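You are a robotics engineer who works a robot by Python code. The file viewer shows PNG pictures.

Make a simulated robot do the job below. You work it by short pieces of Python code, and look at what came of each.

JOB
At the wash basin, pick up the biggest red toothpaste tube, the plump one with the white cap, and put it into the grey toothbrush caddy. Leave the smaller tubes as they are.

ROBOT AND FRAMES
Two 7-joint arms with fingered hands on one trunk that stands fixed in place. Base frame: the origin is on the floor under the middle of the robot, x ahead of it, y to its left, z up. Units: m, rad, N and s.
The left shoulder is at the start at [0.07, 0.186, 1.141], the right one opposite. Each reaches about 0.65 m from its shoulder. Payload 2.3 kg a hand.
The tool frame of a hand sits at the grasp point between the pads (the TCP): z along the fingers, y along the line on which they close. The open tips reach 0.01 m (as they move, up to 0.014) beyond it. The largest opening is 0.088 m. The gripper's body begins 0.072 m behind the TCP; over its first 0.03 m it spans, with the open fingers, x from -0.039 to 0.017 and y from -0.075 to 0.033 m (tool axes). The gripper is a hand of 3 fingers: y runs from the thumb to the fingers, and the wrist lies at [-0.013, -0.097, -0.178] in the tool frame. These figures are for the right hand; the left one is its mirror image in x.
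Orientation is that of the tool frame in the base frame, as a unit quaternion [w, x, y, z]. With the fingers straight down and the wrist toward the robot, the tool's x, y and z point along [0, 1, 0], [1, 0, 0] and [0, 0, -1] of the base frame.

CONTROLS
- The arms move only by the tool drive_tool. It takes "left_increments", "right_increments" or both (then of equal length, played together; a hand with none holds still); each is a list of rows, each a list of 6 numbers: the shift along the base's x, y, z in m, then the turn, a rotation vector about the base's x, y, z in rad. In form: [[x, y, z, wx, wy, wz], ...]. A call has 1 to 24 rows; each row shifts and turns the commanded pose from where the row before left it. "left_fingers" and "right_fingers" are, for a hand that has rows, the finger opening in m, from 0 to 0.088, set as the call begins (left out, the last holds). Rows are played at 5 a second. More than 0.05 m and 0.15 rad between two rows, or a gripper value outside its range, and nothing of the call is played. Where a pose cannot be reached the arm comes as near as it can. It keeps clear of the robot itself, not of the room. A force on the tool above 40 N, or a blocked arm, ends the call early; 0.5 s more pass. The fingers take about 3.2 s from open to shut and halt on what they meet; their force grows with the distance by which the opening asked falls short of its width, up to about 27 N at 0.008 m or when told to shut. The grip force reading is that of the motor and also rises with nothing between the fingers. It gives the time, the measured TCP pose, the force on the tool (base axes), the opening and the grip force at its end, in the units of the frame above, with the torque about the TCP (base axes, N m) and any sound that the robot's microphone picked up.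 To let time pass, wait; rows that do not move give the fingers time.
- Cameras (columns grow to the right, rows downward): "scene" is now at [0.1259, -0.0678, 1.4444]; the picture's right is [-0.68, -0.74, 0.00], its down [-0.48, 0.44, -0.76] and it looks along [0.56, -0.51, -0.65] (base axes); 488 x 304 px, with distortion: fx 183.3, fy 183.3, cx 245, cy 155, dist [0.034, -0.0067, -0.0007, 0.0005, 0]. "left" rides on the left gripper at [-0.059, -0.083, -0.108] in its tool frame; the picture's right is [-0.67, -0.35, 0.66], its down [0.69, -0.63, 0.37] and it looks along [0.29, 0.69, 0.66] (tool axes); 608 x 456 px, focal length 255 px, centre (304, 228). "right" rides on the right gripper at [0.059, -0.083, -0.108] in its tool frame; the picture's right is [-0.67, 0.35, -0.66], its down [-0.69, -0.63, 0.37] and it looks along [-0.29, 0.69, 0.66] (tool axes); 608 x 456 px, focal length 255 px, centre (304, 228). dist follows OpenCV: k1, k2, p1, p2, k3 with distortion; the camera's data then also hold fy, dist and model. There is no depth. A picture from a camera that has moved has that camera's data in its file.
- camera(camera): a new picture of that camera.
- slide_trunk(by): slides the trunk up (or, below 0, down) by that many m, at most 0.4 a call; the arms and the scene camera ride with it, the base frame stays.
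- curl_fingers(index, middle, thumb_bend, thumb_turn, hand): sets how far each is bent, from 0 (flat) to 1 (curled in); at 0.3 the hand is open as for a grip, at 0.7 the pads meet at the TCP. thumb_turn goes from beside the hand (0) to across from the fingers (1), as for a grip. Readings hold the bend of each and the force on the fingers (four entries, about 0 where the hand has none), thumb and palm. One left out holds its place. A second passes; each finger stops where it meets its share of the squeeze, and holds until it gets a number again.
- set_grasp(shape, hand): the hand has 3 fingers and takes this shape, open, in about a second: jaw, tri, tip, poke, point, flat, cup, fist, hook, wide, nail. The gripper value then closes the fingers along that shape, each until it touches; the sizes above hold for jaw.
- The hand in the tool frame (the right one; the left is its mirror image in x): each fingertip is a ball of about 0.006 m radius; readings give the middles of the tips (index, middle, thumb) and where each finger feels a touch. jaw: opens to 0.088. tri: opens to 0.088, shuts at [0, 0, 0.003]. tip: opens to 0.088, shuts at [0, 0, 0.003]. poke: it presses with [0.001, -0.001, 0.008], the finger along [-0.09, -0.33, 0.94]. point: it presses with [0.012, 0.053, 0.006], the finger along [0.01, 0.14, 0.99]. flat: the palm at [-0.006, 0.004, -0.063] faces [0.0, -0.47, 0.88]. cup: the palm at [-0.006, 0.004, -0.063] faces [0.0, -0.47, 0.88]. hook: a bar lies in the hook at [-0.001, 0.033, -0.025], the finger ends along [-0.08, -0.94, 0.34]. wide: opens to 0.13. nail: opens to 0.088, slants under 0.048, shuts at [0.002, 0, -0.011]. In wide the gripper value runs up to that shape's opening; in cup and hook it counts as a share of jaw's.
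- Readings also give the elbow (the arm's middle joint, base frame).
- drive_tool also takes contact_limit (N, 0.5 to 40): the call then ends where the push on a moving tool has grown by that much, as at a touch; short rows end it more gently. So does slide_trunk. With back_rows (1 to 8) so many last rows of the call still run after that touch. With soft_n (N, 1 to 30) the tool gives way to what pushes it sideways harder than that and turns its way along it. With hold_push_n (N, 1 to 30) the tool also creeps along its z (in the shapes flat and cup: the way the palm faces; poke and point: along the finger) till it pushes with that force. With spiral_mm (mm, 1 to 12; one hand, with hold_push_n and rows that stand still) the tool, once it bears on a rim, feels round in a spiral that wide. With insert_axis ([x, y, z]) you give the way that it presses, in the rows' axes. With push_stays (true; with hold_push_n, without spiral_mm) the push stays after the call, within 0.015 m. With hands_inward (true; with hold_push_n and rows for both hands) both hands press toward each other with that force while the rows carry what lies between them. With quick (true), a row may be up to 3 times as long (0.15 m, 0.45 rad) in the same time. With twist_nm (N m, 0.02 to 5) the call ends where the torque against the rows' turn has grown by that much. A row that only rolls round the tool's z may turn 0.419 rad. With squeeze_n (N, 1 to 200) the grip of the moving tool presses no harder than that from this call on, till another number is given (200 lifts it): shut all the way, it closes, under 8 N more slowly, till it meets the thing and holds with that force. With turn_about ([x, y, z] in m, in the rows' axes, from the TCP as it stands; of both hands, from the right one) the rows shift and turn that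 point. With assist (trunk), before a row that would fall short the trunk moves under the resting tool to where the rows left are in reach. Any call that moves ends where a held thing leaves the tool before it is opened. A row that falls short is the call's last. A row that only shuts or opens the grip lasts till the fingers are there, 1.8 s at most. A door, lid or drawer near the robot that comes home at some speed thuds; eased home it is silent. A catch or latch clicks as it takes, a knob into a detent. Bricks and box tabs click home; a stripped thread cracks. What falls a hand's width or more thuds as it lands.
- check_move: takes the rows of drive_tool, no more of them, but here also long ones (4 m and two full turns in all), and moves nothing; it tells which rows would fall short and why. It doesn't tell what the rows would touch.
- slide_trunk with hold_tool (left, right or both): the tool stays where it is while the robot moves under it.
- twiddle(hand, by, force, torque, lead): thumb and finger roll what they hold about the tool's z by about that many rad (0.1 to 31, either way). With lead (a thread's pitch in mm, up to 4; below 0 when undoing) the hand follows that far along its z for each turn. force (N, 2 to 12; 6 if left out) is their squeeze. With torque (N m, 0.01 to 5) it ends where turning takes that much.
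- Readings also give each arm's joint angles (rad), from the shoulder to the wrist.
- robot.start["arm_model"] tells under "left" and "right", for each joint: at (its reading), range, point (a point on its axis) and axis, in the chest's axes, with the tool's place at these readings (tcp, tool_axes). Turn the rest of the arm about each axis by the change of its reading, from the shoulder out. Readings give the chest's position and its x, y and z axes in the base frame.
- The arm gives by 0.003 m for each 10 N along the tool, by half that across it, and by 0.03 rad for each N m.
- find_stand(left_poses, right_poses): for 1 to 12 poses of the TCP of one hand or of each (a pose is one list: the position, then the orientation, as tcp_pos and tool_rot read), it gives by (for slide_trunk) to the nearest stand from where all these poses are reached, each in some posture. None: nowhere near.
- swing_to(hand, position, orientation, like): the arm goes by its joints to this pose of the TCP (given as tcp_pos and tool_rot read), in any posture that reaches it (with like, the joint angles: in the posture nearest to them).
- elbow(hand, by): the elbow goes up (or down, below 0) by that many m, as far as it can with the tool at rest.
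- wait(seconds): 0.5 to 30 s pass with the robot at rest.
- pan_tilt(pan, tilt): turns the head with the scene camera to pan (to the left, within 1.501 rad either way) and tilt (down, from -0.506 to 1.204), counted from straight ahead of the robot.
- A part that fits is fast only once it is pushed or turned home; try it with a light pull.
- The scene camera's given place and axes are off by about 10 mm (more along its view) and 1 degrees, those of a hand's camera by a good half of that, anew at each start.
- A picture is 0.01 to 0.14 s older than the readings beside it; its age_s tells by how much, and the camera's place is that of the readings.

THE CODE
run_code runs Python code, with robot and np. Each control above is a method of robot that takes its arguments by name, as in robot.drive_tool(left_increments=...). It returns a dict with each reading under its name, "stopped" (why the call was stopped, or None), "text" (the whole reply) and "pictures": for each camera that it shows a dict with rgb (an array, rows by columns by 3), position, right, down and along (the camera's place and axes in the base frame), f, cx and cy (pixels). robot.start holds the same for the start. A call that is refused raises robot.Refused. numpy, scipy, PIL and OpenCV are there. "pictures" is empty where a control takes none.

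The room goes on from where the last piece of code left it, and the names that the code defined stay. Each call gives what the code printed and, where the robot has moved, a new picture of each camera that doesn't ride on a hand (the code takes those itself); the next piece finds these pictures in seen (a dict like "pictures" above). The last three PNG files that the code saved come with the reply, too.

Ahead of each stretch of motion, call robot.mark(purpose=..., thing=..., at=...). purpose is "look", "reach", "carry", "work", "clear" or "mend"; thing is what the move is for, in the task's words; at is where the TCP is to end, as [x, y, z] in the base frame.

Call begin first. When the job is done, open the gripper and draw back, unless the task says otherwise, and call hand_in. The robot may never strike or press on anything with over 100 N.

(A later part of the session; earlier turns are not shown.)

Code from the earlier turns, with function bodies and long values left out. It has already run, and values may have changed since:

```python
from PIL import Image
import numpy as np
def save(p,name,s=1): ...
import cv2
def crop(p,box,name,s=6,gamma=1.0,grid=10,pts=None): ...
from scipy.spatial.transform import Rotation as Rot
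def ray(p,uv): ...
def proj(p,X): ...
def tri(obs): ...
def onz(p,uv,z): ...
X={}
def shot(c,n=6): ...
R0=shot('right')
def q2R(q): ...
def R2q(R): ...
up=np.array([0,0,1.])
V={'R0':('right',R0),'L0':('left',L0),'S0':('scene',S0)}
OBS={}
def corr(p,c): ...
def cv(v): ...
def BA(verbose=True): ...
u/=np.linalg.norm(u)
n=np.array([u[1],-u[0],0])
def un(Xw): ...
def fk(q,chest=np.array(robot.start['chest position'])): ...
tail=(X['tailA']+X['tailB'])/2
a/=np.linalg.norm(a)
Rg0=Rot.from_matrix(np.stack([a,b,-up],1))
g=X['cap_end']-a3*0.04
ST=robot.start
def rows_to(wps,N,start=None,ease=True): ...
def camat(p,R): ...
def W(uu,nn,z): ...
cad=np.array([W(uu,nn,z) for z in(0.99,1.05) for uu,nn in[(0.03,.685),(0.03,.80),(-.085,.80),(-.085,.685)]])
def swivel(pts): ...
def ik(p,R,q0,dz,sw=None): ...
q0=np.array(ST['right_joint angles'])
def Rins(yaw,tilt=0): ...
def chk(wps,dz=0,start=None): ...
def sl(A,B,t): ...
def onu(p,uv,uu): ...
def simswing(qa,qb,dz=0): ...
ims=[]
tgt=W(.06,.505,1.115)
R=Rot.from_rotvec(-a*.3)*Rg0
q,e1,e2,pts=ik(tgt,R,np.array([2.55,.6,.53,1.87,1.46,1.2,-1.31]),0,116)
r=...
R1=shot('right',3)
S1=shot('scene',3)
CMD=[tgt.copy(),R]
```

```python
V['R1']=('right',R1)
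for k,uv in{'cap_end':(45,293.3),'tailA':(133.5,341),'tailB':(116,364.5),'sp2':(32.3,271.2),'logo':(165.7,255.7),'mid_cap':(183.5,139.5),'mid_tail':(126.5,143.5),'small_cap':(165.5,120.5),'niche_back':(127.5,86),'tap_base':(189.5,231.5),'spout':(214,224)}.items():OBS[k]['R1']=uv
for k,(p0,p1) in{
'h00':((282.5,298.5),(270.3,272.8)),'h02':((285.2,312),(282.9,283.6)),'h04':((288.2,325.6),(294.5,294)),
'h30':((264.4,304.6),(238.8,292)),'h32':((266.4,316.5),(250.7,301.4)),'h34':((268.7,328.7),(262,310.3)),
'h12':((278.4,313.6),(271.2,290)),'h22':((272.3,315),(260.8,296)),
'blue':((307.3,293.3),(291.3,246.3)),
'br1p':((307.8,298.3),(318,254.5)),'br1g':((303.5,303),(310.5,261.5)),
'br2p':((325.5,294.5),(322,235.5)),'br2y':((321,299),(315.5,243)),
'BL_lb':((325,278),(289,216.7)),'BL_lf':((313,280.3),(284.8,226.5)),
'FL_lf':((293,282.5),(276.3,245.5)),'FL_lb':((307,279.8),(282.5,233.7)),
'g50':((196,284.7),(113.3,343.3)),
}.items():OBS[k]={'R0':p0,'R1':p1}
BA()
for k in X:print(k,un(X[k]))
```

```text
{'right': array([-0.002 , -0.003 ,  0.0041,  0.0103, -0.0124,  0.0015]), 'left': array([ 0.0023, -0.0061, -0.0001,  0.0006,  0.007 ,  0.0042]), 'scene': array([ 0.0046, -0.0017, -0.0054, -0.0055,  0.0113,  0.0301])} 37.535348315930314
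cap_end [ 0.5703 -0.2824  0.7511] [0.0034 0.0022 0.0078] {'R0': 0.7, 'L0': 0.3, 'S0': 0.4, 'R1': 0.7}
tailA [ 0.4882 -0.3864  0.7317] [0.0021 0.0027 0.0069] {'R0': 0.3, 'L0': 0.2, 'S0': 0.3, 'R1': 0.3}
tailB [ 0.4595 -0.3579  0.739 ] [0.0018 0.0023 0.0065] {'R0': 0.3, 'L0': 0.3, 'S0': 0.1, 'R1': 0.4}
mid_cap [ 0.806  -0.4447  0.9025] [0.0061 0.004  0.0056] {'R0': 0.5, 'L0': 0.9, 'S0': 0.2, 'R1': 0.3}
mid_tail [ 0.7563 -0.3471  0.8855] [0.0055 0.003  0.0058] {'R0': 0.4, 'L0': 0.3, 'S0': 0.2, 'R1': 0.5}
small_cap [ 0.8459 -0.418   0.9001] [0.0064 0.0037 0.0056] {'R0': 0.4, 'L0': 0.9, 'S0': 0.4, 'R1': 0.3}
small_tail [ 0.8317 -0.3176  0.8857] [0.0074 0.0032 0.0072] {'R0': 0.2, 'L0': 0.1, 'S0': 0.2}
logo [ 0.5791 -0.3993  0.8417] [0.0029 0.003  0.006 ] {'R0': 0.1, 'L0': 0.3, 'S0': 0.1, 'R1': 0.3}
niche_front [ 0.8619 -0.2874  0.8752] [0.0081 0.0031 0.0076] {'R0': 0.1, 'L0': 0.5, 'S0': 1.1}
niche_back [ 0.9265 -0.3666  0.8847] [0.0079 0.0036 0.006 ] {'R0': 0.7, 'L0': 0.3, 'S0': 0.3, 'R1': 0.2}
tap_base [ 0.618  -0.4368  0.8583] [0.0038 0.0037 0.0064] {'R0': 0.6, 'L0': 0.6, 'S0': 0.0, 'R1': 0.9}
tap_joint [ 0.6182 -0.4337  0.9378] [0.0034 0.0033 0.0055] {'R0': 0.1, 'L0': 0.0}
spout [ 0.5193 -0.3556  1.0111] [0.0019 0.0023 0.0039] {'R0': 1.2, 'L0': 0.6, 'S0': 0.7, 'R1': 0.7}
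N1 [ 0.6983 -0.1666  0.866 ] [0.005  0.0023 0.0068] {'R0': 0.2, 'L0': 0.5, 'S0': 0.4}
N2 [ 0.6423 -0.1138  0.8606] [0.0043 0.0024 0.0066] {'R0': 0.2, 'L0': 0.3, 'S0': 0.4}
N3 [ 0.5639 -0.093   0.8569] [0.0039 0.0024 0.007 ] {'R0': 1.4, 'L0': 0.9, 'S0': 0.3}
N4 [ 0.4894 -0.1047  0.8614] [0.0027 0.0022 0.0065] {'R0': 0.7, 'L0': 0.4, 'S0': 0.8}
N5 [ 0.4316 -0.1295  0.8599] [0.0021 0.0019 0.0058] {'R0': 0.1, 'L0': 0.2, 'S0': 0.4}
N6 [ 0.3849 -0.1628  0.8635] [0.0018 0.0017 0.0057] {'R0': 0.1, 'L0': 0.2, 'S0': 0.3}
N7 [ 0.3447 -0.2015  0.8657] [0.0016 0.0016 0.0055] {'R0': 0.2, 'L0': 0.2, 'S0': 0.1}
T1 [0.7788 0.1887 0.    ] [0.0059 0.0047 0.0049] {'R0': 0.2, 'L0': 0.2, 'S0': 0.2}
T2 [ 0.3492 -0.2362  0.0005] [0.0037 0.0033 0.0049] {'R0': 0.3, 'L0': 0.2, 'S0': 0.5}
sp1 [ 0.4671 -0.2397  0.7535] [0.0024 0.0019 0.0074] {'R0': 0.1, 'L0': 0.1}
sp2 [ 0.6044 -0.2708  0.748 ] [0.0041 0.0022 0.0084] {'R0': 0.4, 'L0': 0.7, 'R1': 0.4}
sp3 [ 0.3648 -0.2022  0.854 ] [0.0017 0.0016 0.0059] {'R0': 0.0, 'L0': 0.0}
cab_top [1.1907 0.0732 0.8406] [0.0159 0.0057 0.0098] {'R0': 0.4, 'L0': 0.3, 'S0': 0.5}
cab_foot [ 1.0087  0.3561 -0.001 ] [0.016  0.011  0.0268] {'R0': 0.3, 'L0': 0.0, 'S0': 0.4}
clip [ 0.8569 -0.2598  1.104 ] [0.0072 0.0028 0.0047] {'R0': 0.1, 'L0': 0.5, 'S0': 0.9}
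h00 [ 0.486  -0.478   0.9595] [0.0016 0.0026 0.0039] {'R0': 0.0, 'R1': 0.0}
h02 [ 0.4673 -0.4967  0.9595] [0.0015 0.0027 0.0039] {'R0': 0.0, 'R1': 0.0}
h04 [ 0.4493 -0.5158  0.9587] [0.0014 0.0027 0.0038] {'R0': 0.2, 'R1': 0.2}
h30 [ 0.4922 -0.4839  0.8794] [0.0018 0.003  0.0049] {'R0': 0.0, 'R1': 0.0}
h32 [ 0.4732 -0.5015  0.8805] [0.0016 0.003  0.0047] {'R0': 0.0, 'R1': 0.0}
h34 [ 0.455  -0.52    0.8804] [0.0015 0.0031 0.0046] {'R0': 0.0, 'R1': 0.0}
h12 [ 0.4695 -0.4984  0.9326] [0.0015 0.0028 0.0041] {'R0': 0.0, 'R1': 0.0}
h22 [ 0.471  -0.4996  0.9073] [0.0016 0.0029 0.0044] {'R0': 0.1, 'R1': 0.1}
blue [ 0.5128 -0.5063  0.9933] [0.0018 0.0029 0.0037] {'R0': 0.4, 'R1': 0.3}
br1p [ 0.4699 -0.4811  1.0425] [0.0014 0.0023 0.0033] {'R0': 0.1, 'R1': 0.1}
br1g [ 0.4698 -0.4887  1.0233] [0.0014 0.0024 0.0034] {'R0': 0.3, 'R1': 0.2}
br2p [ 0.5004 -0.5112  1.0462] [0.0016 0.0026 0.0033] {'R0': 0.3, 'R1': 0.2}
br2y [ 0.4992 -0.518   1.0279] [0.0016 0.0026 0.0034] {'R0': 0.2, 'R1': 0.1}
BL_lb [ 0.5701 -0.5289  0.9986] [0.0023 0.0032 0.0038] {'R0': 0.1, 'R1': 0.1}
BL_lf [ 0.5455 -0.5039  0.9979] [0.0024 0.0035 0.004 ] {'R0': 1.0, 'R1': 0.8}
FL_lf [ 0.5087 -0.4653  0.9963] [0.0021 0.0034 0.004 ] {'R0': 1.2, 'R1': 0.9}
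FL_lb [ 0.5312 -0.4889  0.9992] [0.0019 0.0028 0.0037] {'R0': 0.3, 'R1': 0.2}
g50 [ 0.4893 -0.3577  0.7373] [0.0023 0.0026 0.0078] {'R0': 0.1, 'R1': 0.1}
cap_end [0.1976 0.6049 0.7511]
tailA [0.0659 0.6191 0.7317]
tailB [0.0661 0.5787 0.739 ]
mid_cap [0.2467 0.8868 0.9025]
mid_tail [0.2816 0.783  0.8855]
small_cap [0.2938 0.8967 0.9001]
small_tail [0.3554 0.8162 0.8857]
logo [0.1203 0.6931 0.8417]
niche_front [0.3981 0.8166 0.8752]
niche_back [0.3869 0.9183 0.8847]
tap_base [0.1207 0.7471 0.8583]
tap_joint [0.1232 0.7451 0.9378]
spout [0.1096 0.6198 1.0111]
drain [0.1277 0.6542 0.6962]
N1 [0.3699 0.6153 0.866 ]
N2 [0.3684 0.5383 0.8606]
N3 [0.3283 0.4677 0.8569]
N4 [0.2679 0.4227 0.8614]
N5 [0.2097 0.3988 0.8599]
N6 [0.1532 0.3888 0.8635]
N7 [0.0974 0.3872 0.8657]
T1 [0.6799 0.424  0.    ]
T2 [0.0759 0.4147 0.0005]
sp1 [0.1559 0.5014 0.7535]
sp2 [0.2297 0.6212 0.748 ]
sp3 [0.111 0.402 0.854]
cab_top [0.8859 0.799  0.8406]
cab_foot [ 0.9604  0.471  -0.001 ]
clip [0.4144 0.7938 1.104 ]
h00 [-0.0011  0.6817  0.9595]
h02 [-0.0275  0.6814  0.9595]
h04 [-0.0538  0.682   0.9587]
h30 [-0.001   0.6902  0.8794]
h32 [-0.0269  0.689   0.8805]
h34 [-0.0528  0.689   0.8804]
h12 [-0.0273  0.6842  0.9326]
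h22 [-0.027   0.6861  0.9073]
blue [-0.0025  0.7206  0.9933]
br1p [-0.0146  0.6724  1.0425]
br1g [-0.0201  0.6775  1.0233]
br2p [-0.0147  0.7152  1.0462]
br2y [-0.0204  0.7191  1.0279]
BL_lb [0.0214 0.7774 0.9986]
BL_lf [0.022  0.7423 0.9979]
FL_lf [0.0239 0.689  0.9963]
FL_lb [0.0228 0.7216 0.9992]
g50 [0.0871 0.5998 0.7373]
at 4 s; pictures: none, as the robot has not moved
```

```python
def rect(v,z,u0,u1,n0,n1,res=0.00025,gamma=.55):
    p=cv(v)
    us=np.arange(u1,u0,-res);ns=np.arange(n1,n0,-res)
    UU,NN=np.meshgrid(us,ns)
    Xw=UU.reshape(-1,1)*u+NN.reshape(-1,1)*n+up*z
    d=Xw-p['position'];c=np.stack([d@p['right'],d@p['down'],d@p['along']],1)
    if 'dist' in p: uv=proj(p,Xw)
    else: uv=c[:,:2]/c[:,2:]*p['f']+[p['cx'],p['cy']]
    uv=uv.reshape(*UU.shape,2).astype(np.float32)
    im=cv2.remap(((p['rgb']/255.)**gamma*255).astype(np.uint8),uv[...,0],uv[...,1],cv2.INTER_CUBIC)
    for t in np.arange(np.ceil(u0*50)/50,u1,.02):
        x=int((u1-t)/res);cv2.line(im,(x,0),(x,10),(255,255,0));cv2.putText(im,'%.2f'%t,(x-15,22),0,.35,(255,255,0))
        for s in np.arange(np.ceil(n0*50)/50,n1,.02):cv2.circle(im,(x,int((n1-s)/res)),1,(255,0,0),-1)
    for t in np.arange(np.ceil(n0*50)/50,n1,.02):
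        y=int((n1-t)/res);cv2.line(im,(0,y),(10,y),(255,255,0));cv2.putText(im,'%.2f'%t,(12,y+4),0,.35,(255,255,0))
    return im
Image.fromarray(np.hstack([rect(v,.999,-.11,.06,.645,.815) for v in('R0','R1')])).save('a.png')
tail=(X['tailA']+X['tailB'])/2
a3=X['cap_end']-tail;Lt=np.linalg.norm(a3);a3/=Lt;a=a3*[1,1,0];a/=np.linalg.norm(a);b=np.array([a[1],-a[0],0])
Rg0=Rot.from_matrix(np.stack([a,b,-up],1));g=X['cap_end']-a3*.016;print(Lt,a3,g,un(g))
Ri=Rins(-5,40)
path=[(W(.15,.57,.85),sl(CMD[1],Rg0,.75)),(g+up*.04,Rg0),(g-up*.004,Rg0),(g+up*.065-a*.03,Rg0),(W(.04,.56,.93),Ri)]
for dz in(.10,.12,.14,.17):print(dz,chk(path,dz))
for yaw,tilt in[(-5,40),(-5,45),(-15,40),(-25,30),(0,50)]:
  Ri=Rins(yaw,tilt)
  print(yaw,tilt,chk([(W(.04,.56,.93+.14),Ri),(W(.02,.66,1.10),Ri),(W(0,.762,1.07),Ri),(W(0,.762,.95),Ri)]))
```

```text
0.1326735299904714 [0.7267 0.6765 0.1192] [ 0.5586 -0.2932  0.7492] [0.1817 0.6042 0.7492]
0.1 every row is in reach
0.12 every row is in reach
0.14 every row is in reach
0.17 every row is in reach
-5 40 every row is in reach
-5 45 every row is in reach
-15 40 every row is in reach
-25 30 every row is in reach
0 50 every row is in reach
at 4 s; pictures: scene, a.png
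```

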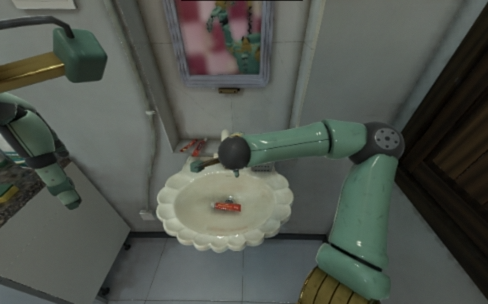

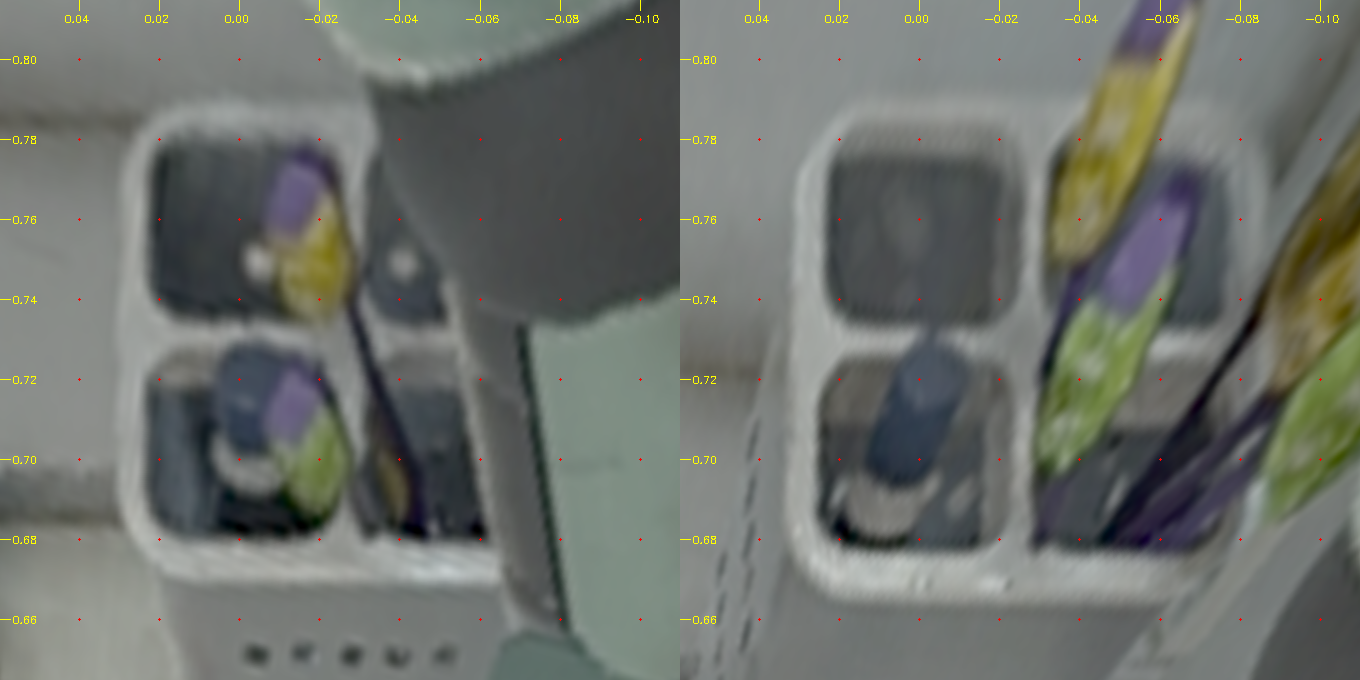

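```python
def show(r):
    print('stopped',r['stopped'],'t',r['t'])
    for k in['right_tcp_pos','right_tool_rot','right_wrist_force','right_moment','right_gripper_width','right_grasp_force','right_shape','right_bend','right_finger forces','right_fingertips','right_joint angles','right_elbow','chest position']:print(' ',k,r.get(k))
    for k in r:
        if k not in ST:print(' +',k,r[k])
    print('  un',un(np.array(r['right_tcp_pos'])))
def go(wps,N,ease=True,**kw):
    global CMD
    rows=rows_to(wps,N,ease=ease)
    r=robot.drive_tool(right_increments=rows,**kw)
    CMD=[np.array(wps[-1][0]),wps[-1][1]] if not r['stopped'] else [np.array(r['right_tcp_pos']),q2R(r['right_tool_rot'])]
    show(r);return r
fl=lambda v:[float(x) for x in v]
robot.mark(purpose='reach',thing='biggest red toothpaste tube',at=fl(g))
r=robot.slide_trunk(by=-0.11);show(r);CMD[0]=CMD[0]-up*.11
R2=shot('right',3);L2=shot('left',3)
if not r['stopped']:
    r=robot.set_grasp(shape='tip',hand='right')
    r=go([(W(.135,.565,.89),sl(CMD[1],Rg0,.65)),(g+up*.05,Rg0)],12,right_fingers=0.052)
R3=shot('right',3);L3=shot('left',3);S3=shot('scene',3)
save(R2,'a.png',2);save(R3,'b.png',2);save(L3,'c.png',2)
```

```text
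stopped None t 6.2
  right_tcp_pos [0.4026, -0.3109, 1.0049]
  right_tool_rot [0.14, 0.92, 0.362, 0.055]
  right_wrist_force [0.3, 0.8, 0.0]
  right_moment [-0.01, -0.02, 0.01]
  right_gripper_width 0.0878
  right_grasp_force 0.1
  right_shape jaw
  right_bend [0.3, 0.3, 0.3, 0.97]
  right_finger forces [0.1, 0.0, 0.0, 0.0, 0.0, 0.1]
  right_fingertips [[0.0056, 0.0494, 0.0022], [-0.0094, 0.0506, 0.0023], [-0.0008, -0.0503, 0.0003]]
  right_joint angles [2.759, 0.934, 0.712, 2.15, 1.248, 1.602, -1.389]
  right_elbow [0.1387, -0.3619, 1.1646]
  chest position [0.004, -0.0027, 1.0309]
  un [0.0598 0.5051 1.0049]
right noise 4.724236233797345
left noise 1.3757793338485873
stopped None t 10.3
  right_tcp_pos [0.5588, -0.2932, 0.7994]
  right_tool_rot [0.001, 0.931, 0.364, 0.001]
  right_wrist_force [-0.5, -0.4, -1.2]
  right_moment [0.0, -0.01, -0.01]
  right_gripper_width 0.0504
  right_grasp_force 0.0
  right_shape tip
  right_bend [0.46, 0.93, 0.49, 1.0]
  right_finger forces [0.1, 0.0, 0.0, 0.1, 0.0, 0.1]
  right_fingertips [[-0.0001, 0.0321, 0.0032], [-0.0066, -0.0028, -0.0397], [0.0003, -0.0318, 0.0022]]
  right_joint angles [1.751, 0.442, 0.808, 0.929, 1.431, 0.97, -1.653]
  right_elbow [0.281, -0.2685, 1.0547]
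  chest position [0.0053, -0.0027, 1.0314]
 + right joints allow a turn about the tool's z of [0.349, -0.873]
  un [0.1818 0.6043 0.7994]
right noise 2.7739172093851563
left noise 3.100141320467351
scene noise 1.0916229510827746
at 10 s; pictures: scene, a.png, b.png, c.png
```

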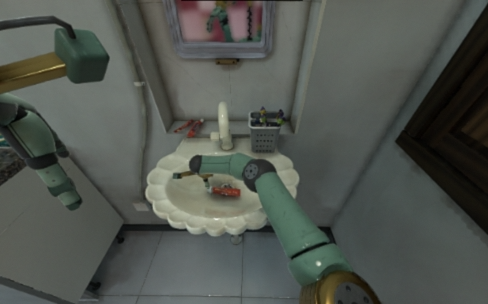

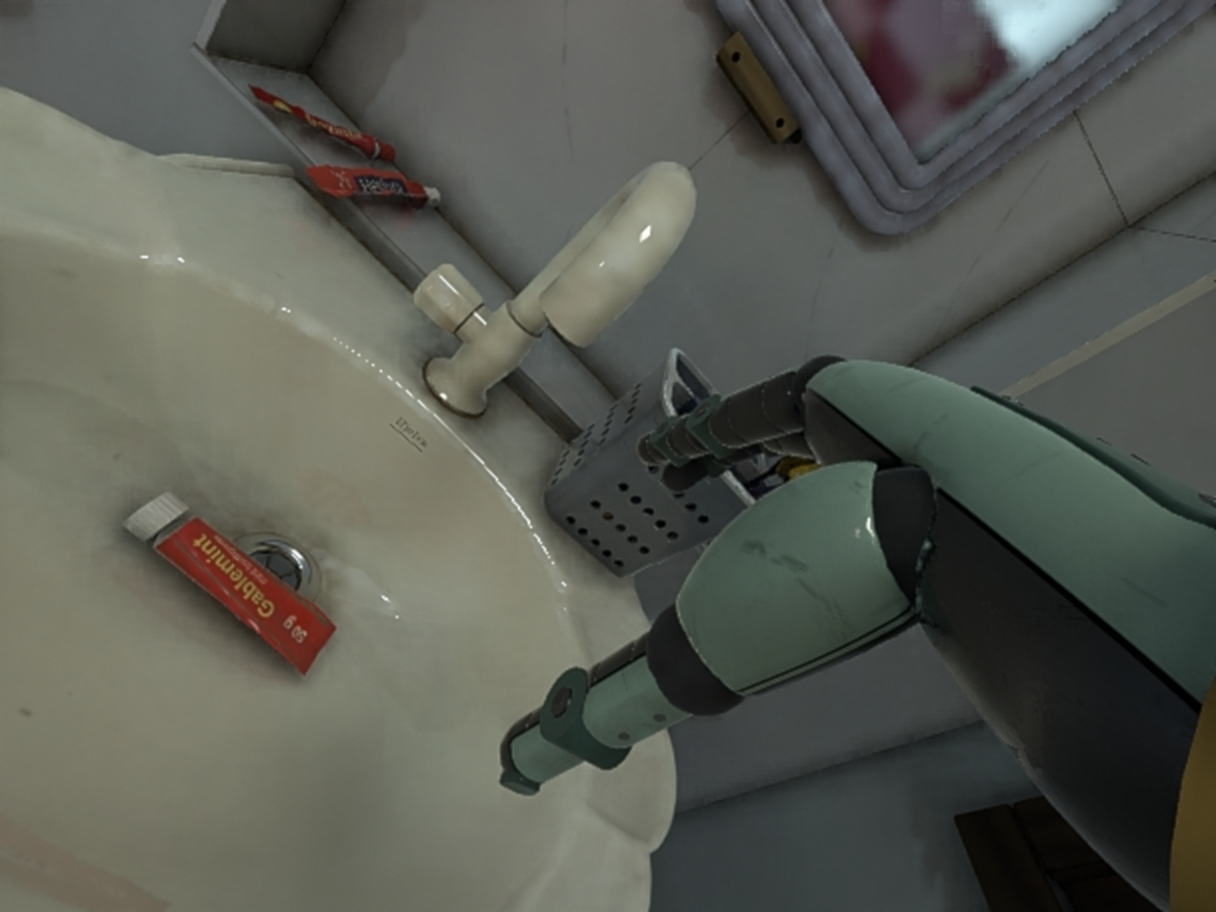

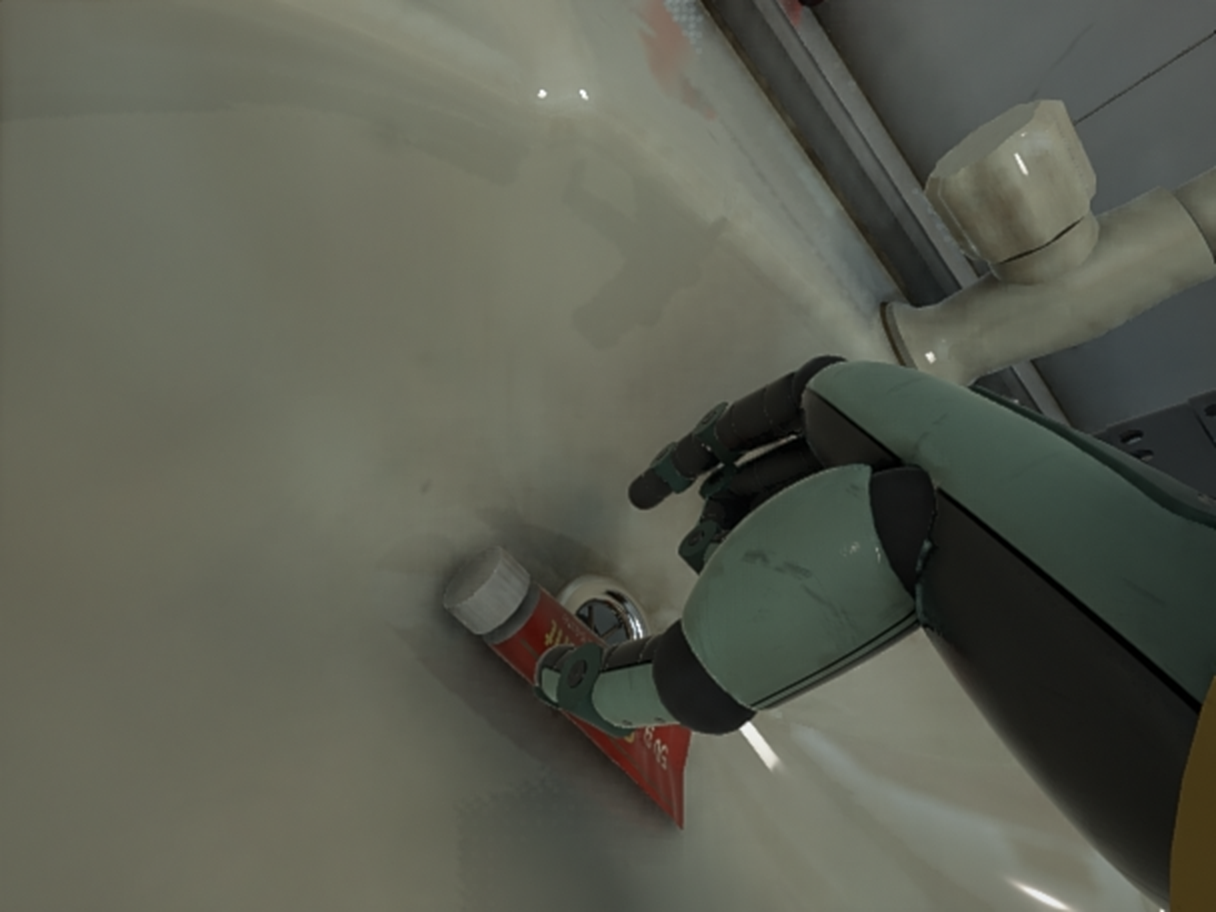

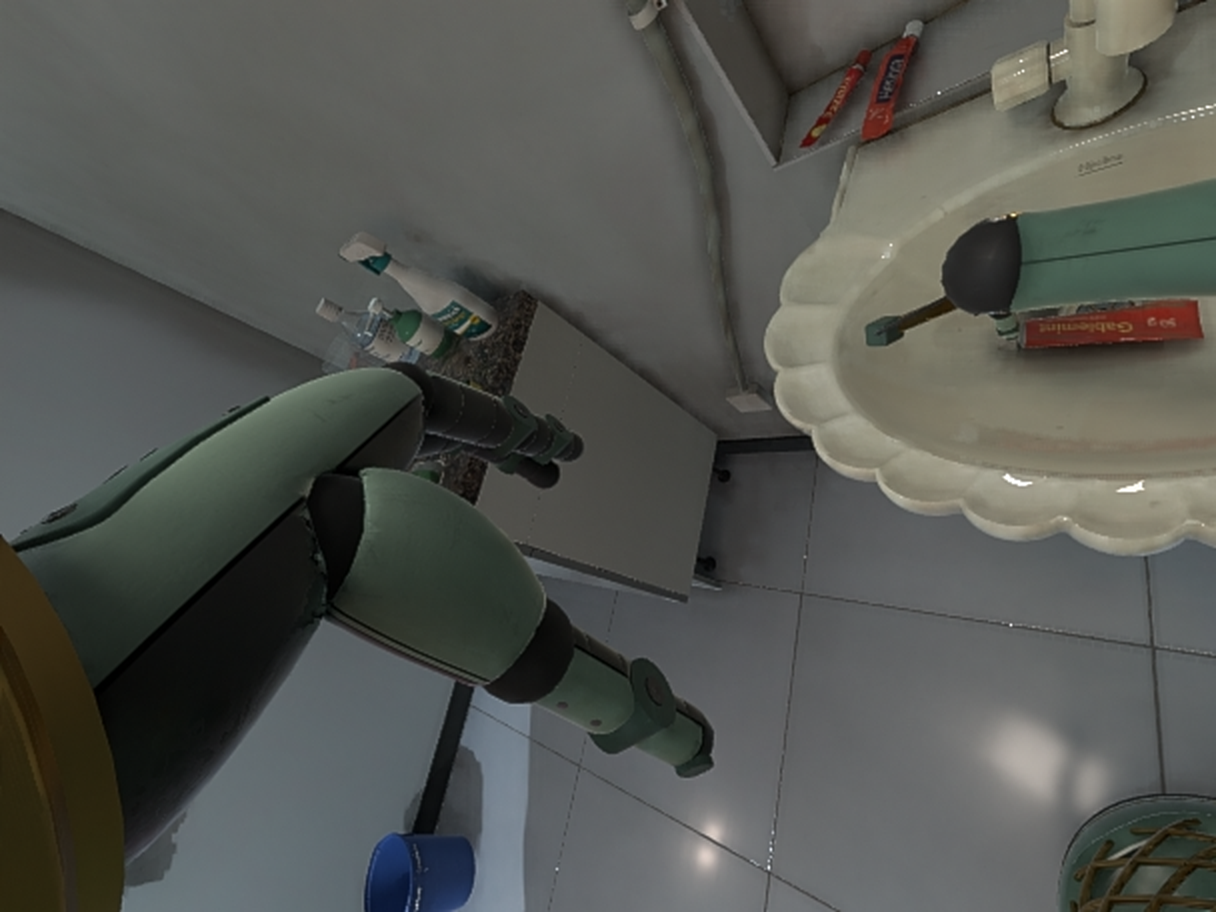

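```python
V['R2']=('right',R2);V['R3']=('right',R3);V['S3']=('scene',S3);V['L3']=('left',L3)
r3=r
def tipsw(r): return np.array(r['right_tcp_pos'])+q2R(r['right_tool_rot']).apply(np.array(r['right_fingertips']))
ks=['cap_end','tailA','tailB','sp1','sp2','g50']
crop(R2,(0,215,180,365),'a.png',7,0.7,5,proj(cv('R2'),np.array([X[k] for k in ks])))
crop(R3,(190,220,370,425),'b.png',6,0.6,5,proj(cv('R3'),np.array([X[k] for k in ks]+list(tipsw(r3)))))
crop(S3,(205,90,305,165),'c.png',12,0.7,5,proj(cv('S3'),np.array([X[k] for k in['br1p','br2p','BL_lb','FL_lf','h00','h34']])))
```

```text
at 10 s; pictures: a.png, b.png, c.png
```

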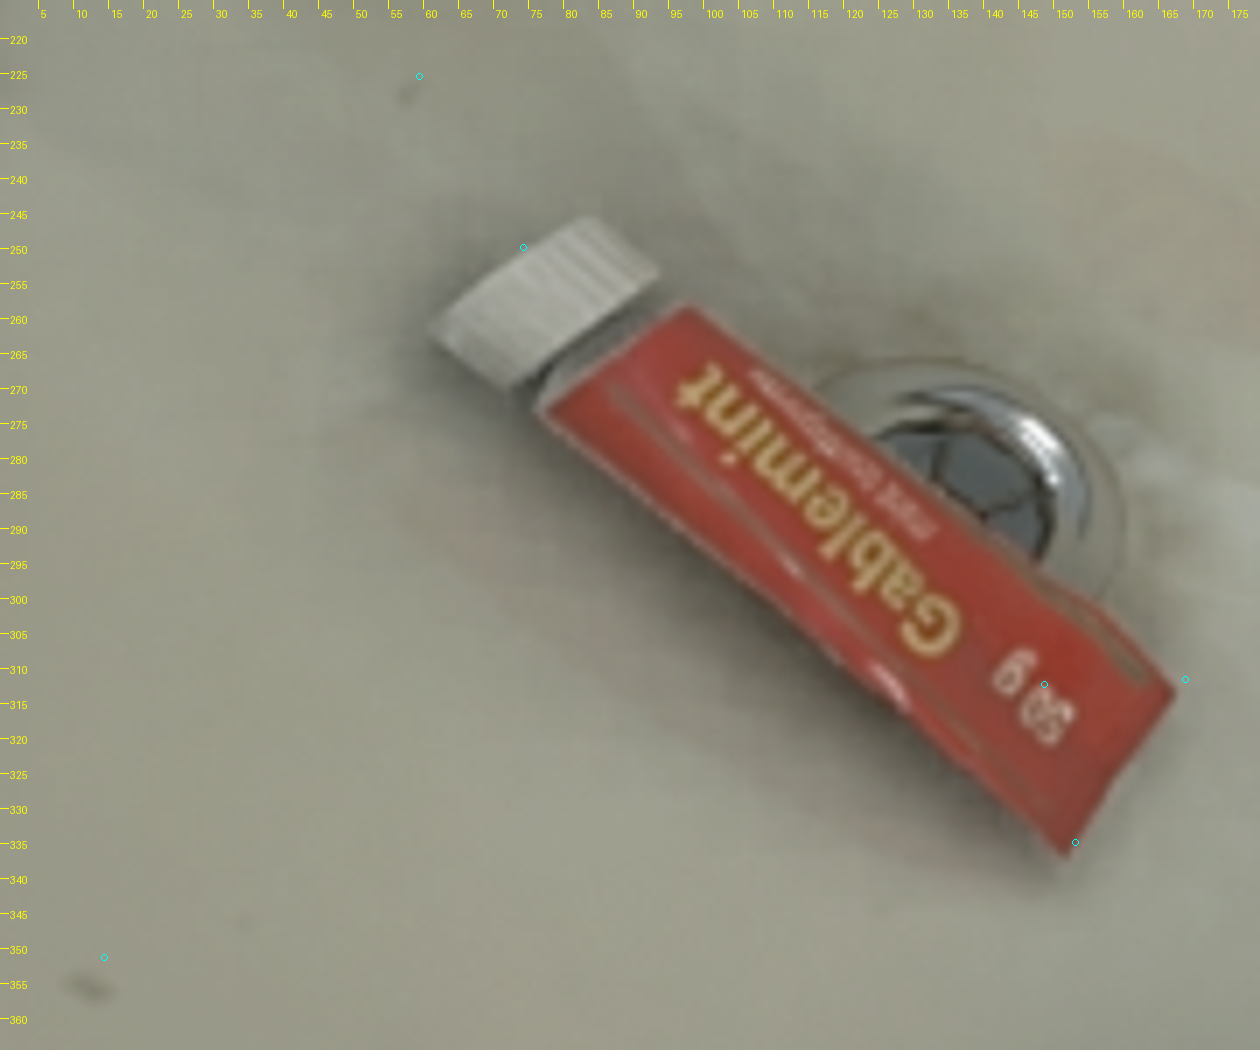

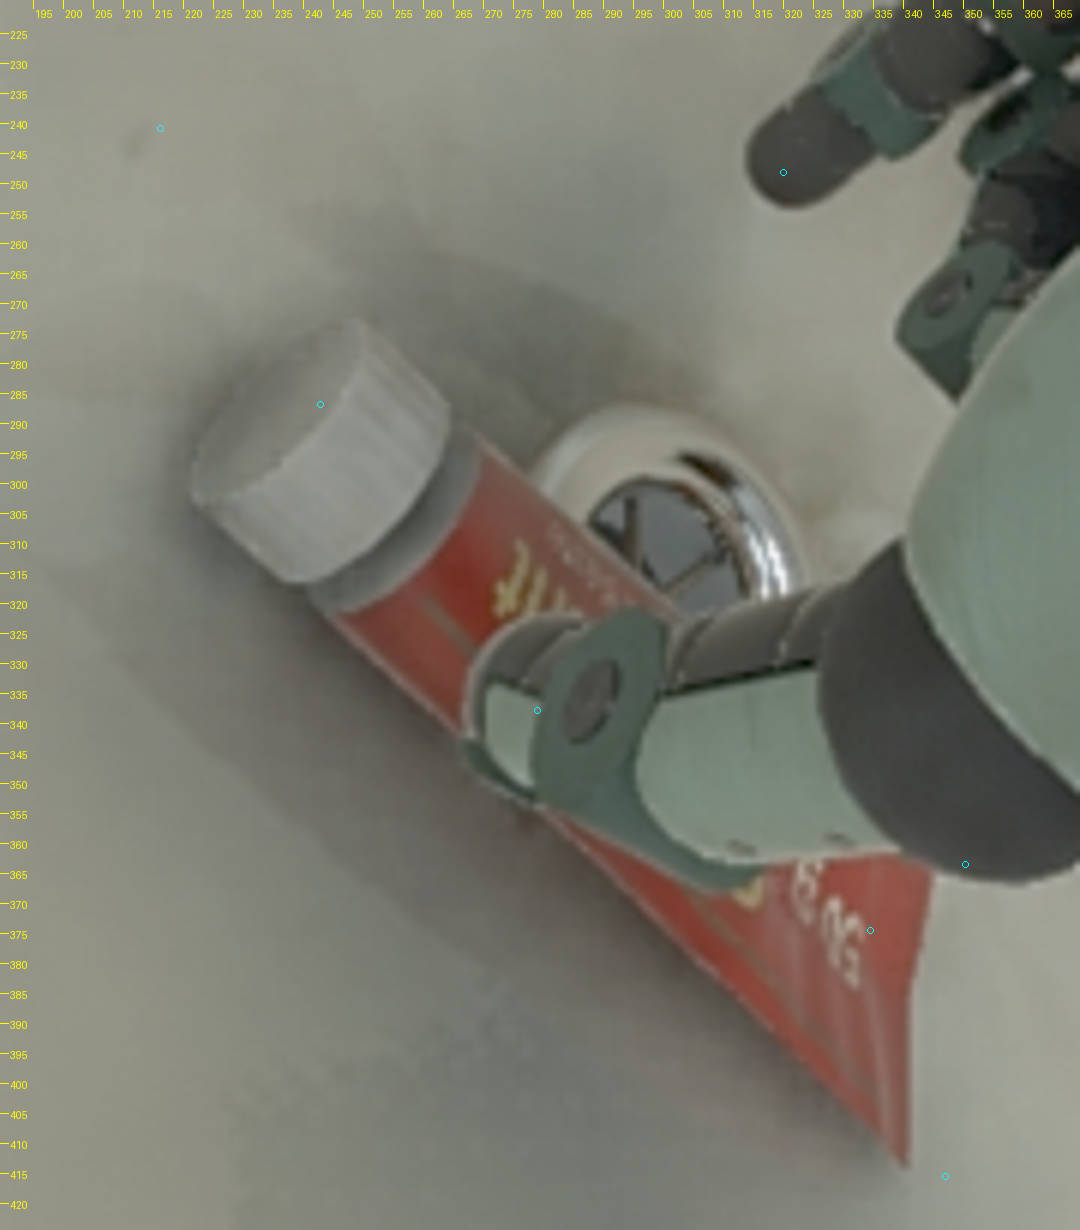

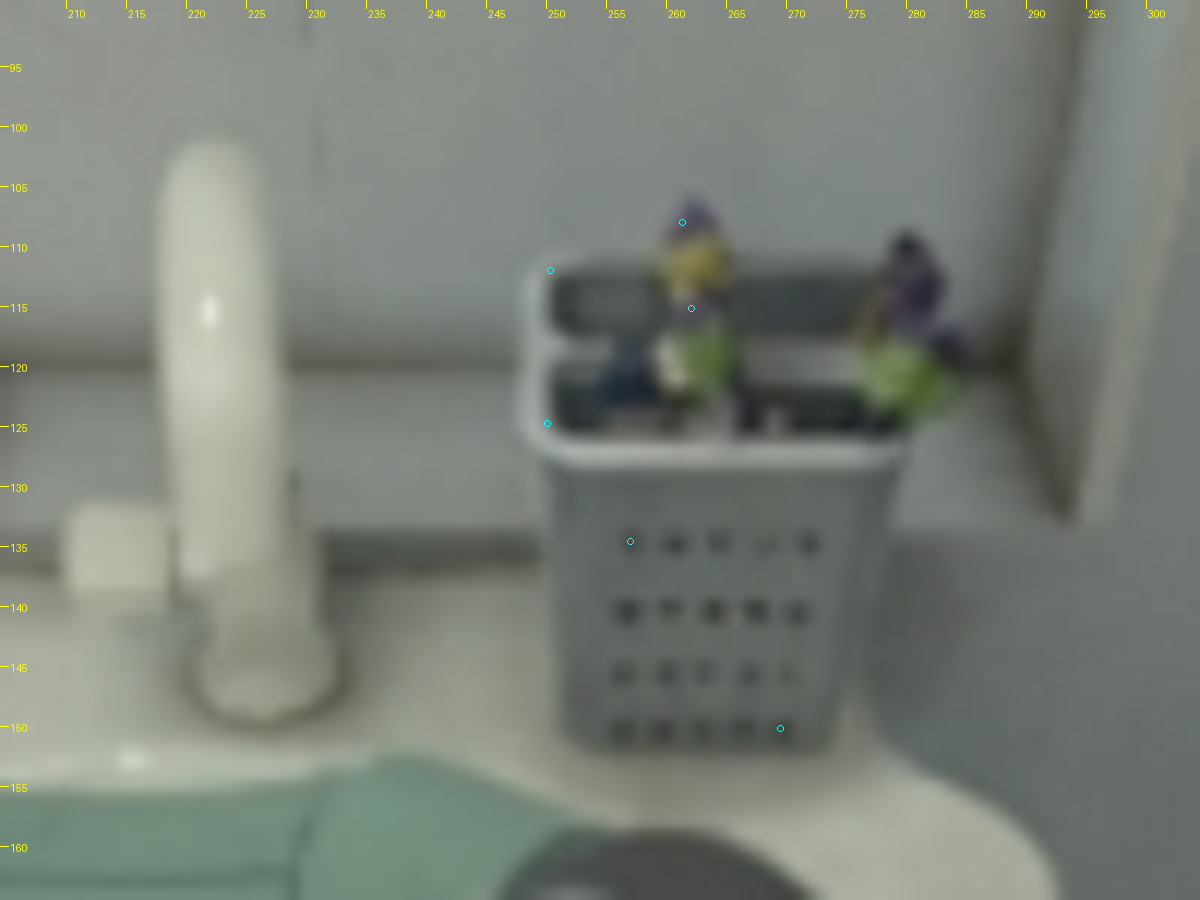

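```python
for k,uv in{'cap_end':(72.3,253),'tailA':(167.7,313.2),'tailB':(151.8,337.3),'sp2':(57.5,228),'sp1':(12.3,355.6),'logo':(205,217),'niche_back':(154.5,36),'mid_cap':(215.5,98)}.items():OBS[k]['R2']=uv
for k,uv in{'cap_end':(235.7,287.3),'tailB':(340.7,414.5),'sp2':(212,243)}.items():OBS[k]['R3']=uv
OBS['g50']={'R1':(113.3,343.3),'R2':(146.8,313),'R3':(327,371)}
OBS['shoulder']={'R1':(58.7,303),'R2':(87,265.5),'R3':(257,306.5),'R0':(196,247.7),'L0':(517,192)}
OBS['drainc']={'R2':(139.7,287.7),'R3':(299.7,317.7)}
for k,uv in{'h00':(257,134.8),'h04':(271.9,134.8),'h30':(256.5,150.4),'h34':(269.8,150.4),'h12':(264,140.4),'h22':(263.3,145.7),'br2p':(262.3,107.8),'br1p':(262.3,115.3)}.items():OBS[k]['S3']=uv
BA(False)
for k in['cap_end','shoulder','tailA','tailB','g50','sp1','sp2','drainc','h00','h34','br1p','br2p','BL_lb','FL_lf','spout','tap_base']:print(k,X[k],un(X[k]),{v:round(float(np.linalg.norm(proj(cv(v),X[k])[0]-uv)),1) for v,uv in OBS[k].items()})
tail=(X['tailA']+X['tailB'])/2
a3=X['cap_end']-tail;Lt=np.linalg.norm(a3);a3/=Lt;a=a3*[1,1,0];a/=np.linalg.norm(a);b=np.array([a[1],-a[0],0]);print(Lt,a3)
def circ(c,ax,r,N=16):
    e1=np.cross(ax,[.3,.2,1]);e1/=np.linalg.norm(e1);e2=np.cross(ax,e1);t=np.linspace(0,2*np.pi,N,endpoint=False)
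    return c+r*(np.outer(np.cos(t),e1)+np.outer(np.sin(t),e2))
pts=np.vstack([circ(X['cap_end'],a3,.011),circ(X['shoulder'],a3,.012),tipsw(r3)])
crop(R3,(190,220,370,425),'b.png',6,0.6,5,proj(cv('R3'),pts))
crop(R2,(0,215,180,365),'a.png',7,0.7,5,proj(cv('R2'),pts))
crop(R2,(255,160,420,300),'c.png',8,0.6,5,proj(cv('R2'),np.array([X[k] for k in['h00','h02','h04','h30','h32','h34','h12','h22','BL_lb','FL_lf','br1p','br2p']])))
```

```text
{'right': array([-0.0017, -0.0027,  0.0069,  0.0048, -0.0169, -0.0023]), 'left': array([ 0.0023, -0.006 ,  0.0022, -0.0038,  0.0128,  0.0048]), 'scene': array([ 0.0035, -0.0008, -0.0056, -0.0083,  0.0151,  0.0244])} 57.209870257472716
cap_end [ 0.5719 -0.2851  0.7368] [0.1968 0.608  0.7368] {'R0': 0.8, 'L0': 0.2, 'S0': 0.6, 'R1': 0.2, 'R2': 0.8, 'R3': 0.0}
shoulder [ 0.5557 -0.2984  0.7377] [0.176  0.6057 0.7377] {'R1': 0.4, 'R2': 1.6, 'R3': 0.1, 'R0': 0.9, 'L0': 0.6}
tailA [ 0.4876 -0.3903  0.7202] [0.0626 0.6214 0.7202] {'R0': 0.3, 'L0': 0.0, 'S0': 0.6, 'R1': 0.2, 'R2': 0.3}
tailB [ 0.4581 -0.361   0.7286] [0.0629 0.5799 0.7286] {'R0': 0.5, 'L0': 0.4, 'S0': 0.4, 'R1': 0.1, 'R2': 0.8, 'R3': 0.1}
g50 [ 0.4903 -0.3616  0.7245] [0.0851 0.6033 0.7245] {'R1': 0.5, 'R2': 0.5, 'R3': 0.2}
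sp1 [ 0.4647 -0.2406  0.7443] [0.1535 0.5003 0.7443] {'R0': 0.7, 'L0': 0.8, 'R2': 0.5}
sp2 [ 0.6051 -0.2726  0.7375] [0.2289 0.6229 0.7375] {'R0': 0.4, 'L0': 0.7, 'R1': 0.3, 'R2': 1.1, 'R3': 0.3}
drainc [ 0.5371 -0.3681  0.6988] [0.1131 0.6412 0.6988] {'R2': 0.6, 'R3': 0.4}
h00 [ 0.4853 -0.4799  0.9558] [-0.0029  0.6825  0.9558] {'R0': 0.2, 'R1': 0.1, 'S3': 0.2}
h34 [ 0.4541 -0.5231  0.8753] [-0.0556  0.6904  0.8753] {'R0': 0.0, 'R1': 0.0, 'S3': 0.1}
br1p [ 0.4694 -0.4827  1.0394] [-0.0161  0.6731  1.0394] {'R0': 0.3, 'R1': 0.2, 'S3': 0.1}
br2p [ 0.5    -0.5133  1.0427] [-0.0165  0.7164  1.0427] {'R0': 0.4, 'R1': 0.3, 'S3': 0.7}
BL_lb [ 0.5696 -0.5308  0.9944] [0.0198 0.7783 0.9944] {'R0': 0.2, 'R1': 0.1}
FL_lf [ 0.508  -0.4671  0.9928] [0.0221 0.6898 0.9928] {'R0': 1.4, 'R1': 1.1}
spout [ 0.518  -0.3557  1.0095] [0.1086 0.6189 1.0095] {'R0': 2.0, 'L0': 1.4, 'S0': 0.4, 'R1': 0.7}
tap_base [ 0.6183 -0.4394  0.8513] [0.1191 0.7491 0.8513] {'R0': 0.8, 'L0': 0.6, 'S0': 0.0, 'R1': 1.2}
0.13480655345282067 [0.7348 0.672  0.0921]
at 10 s; pictures: b.png, a.png, c.png
```

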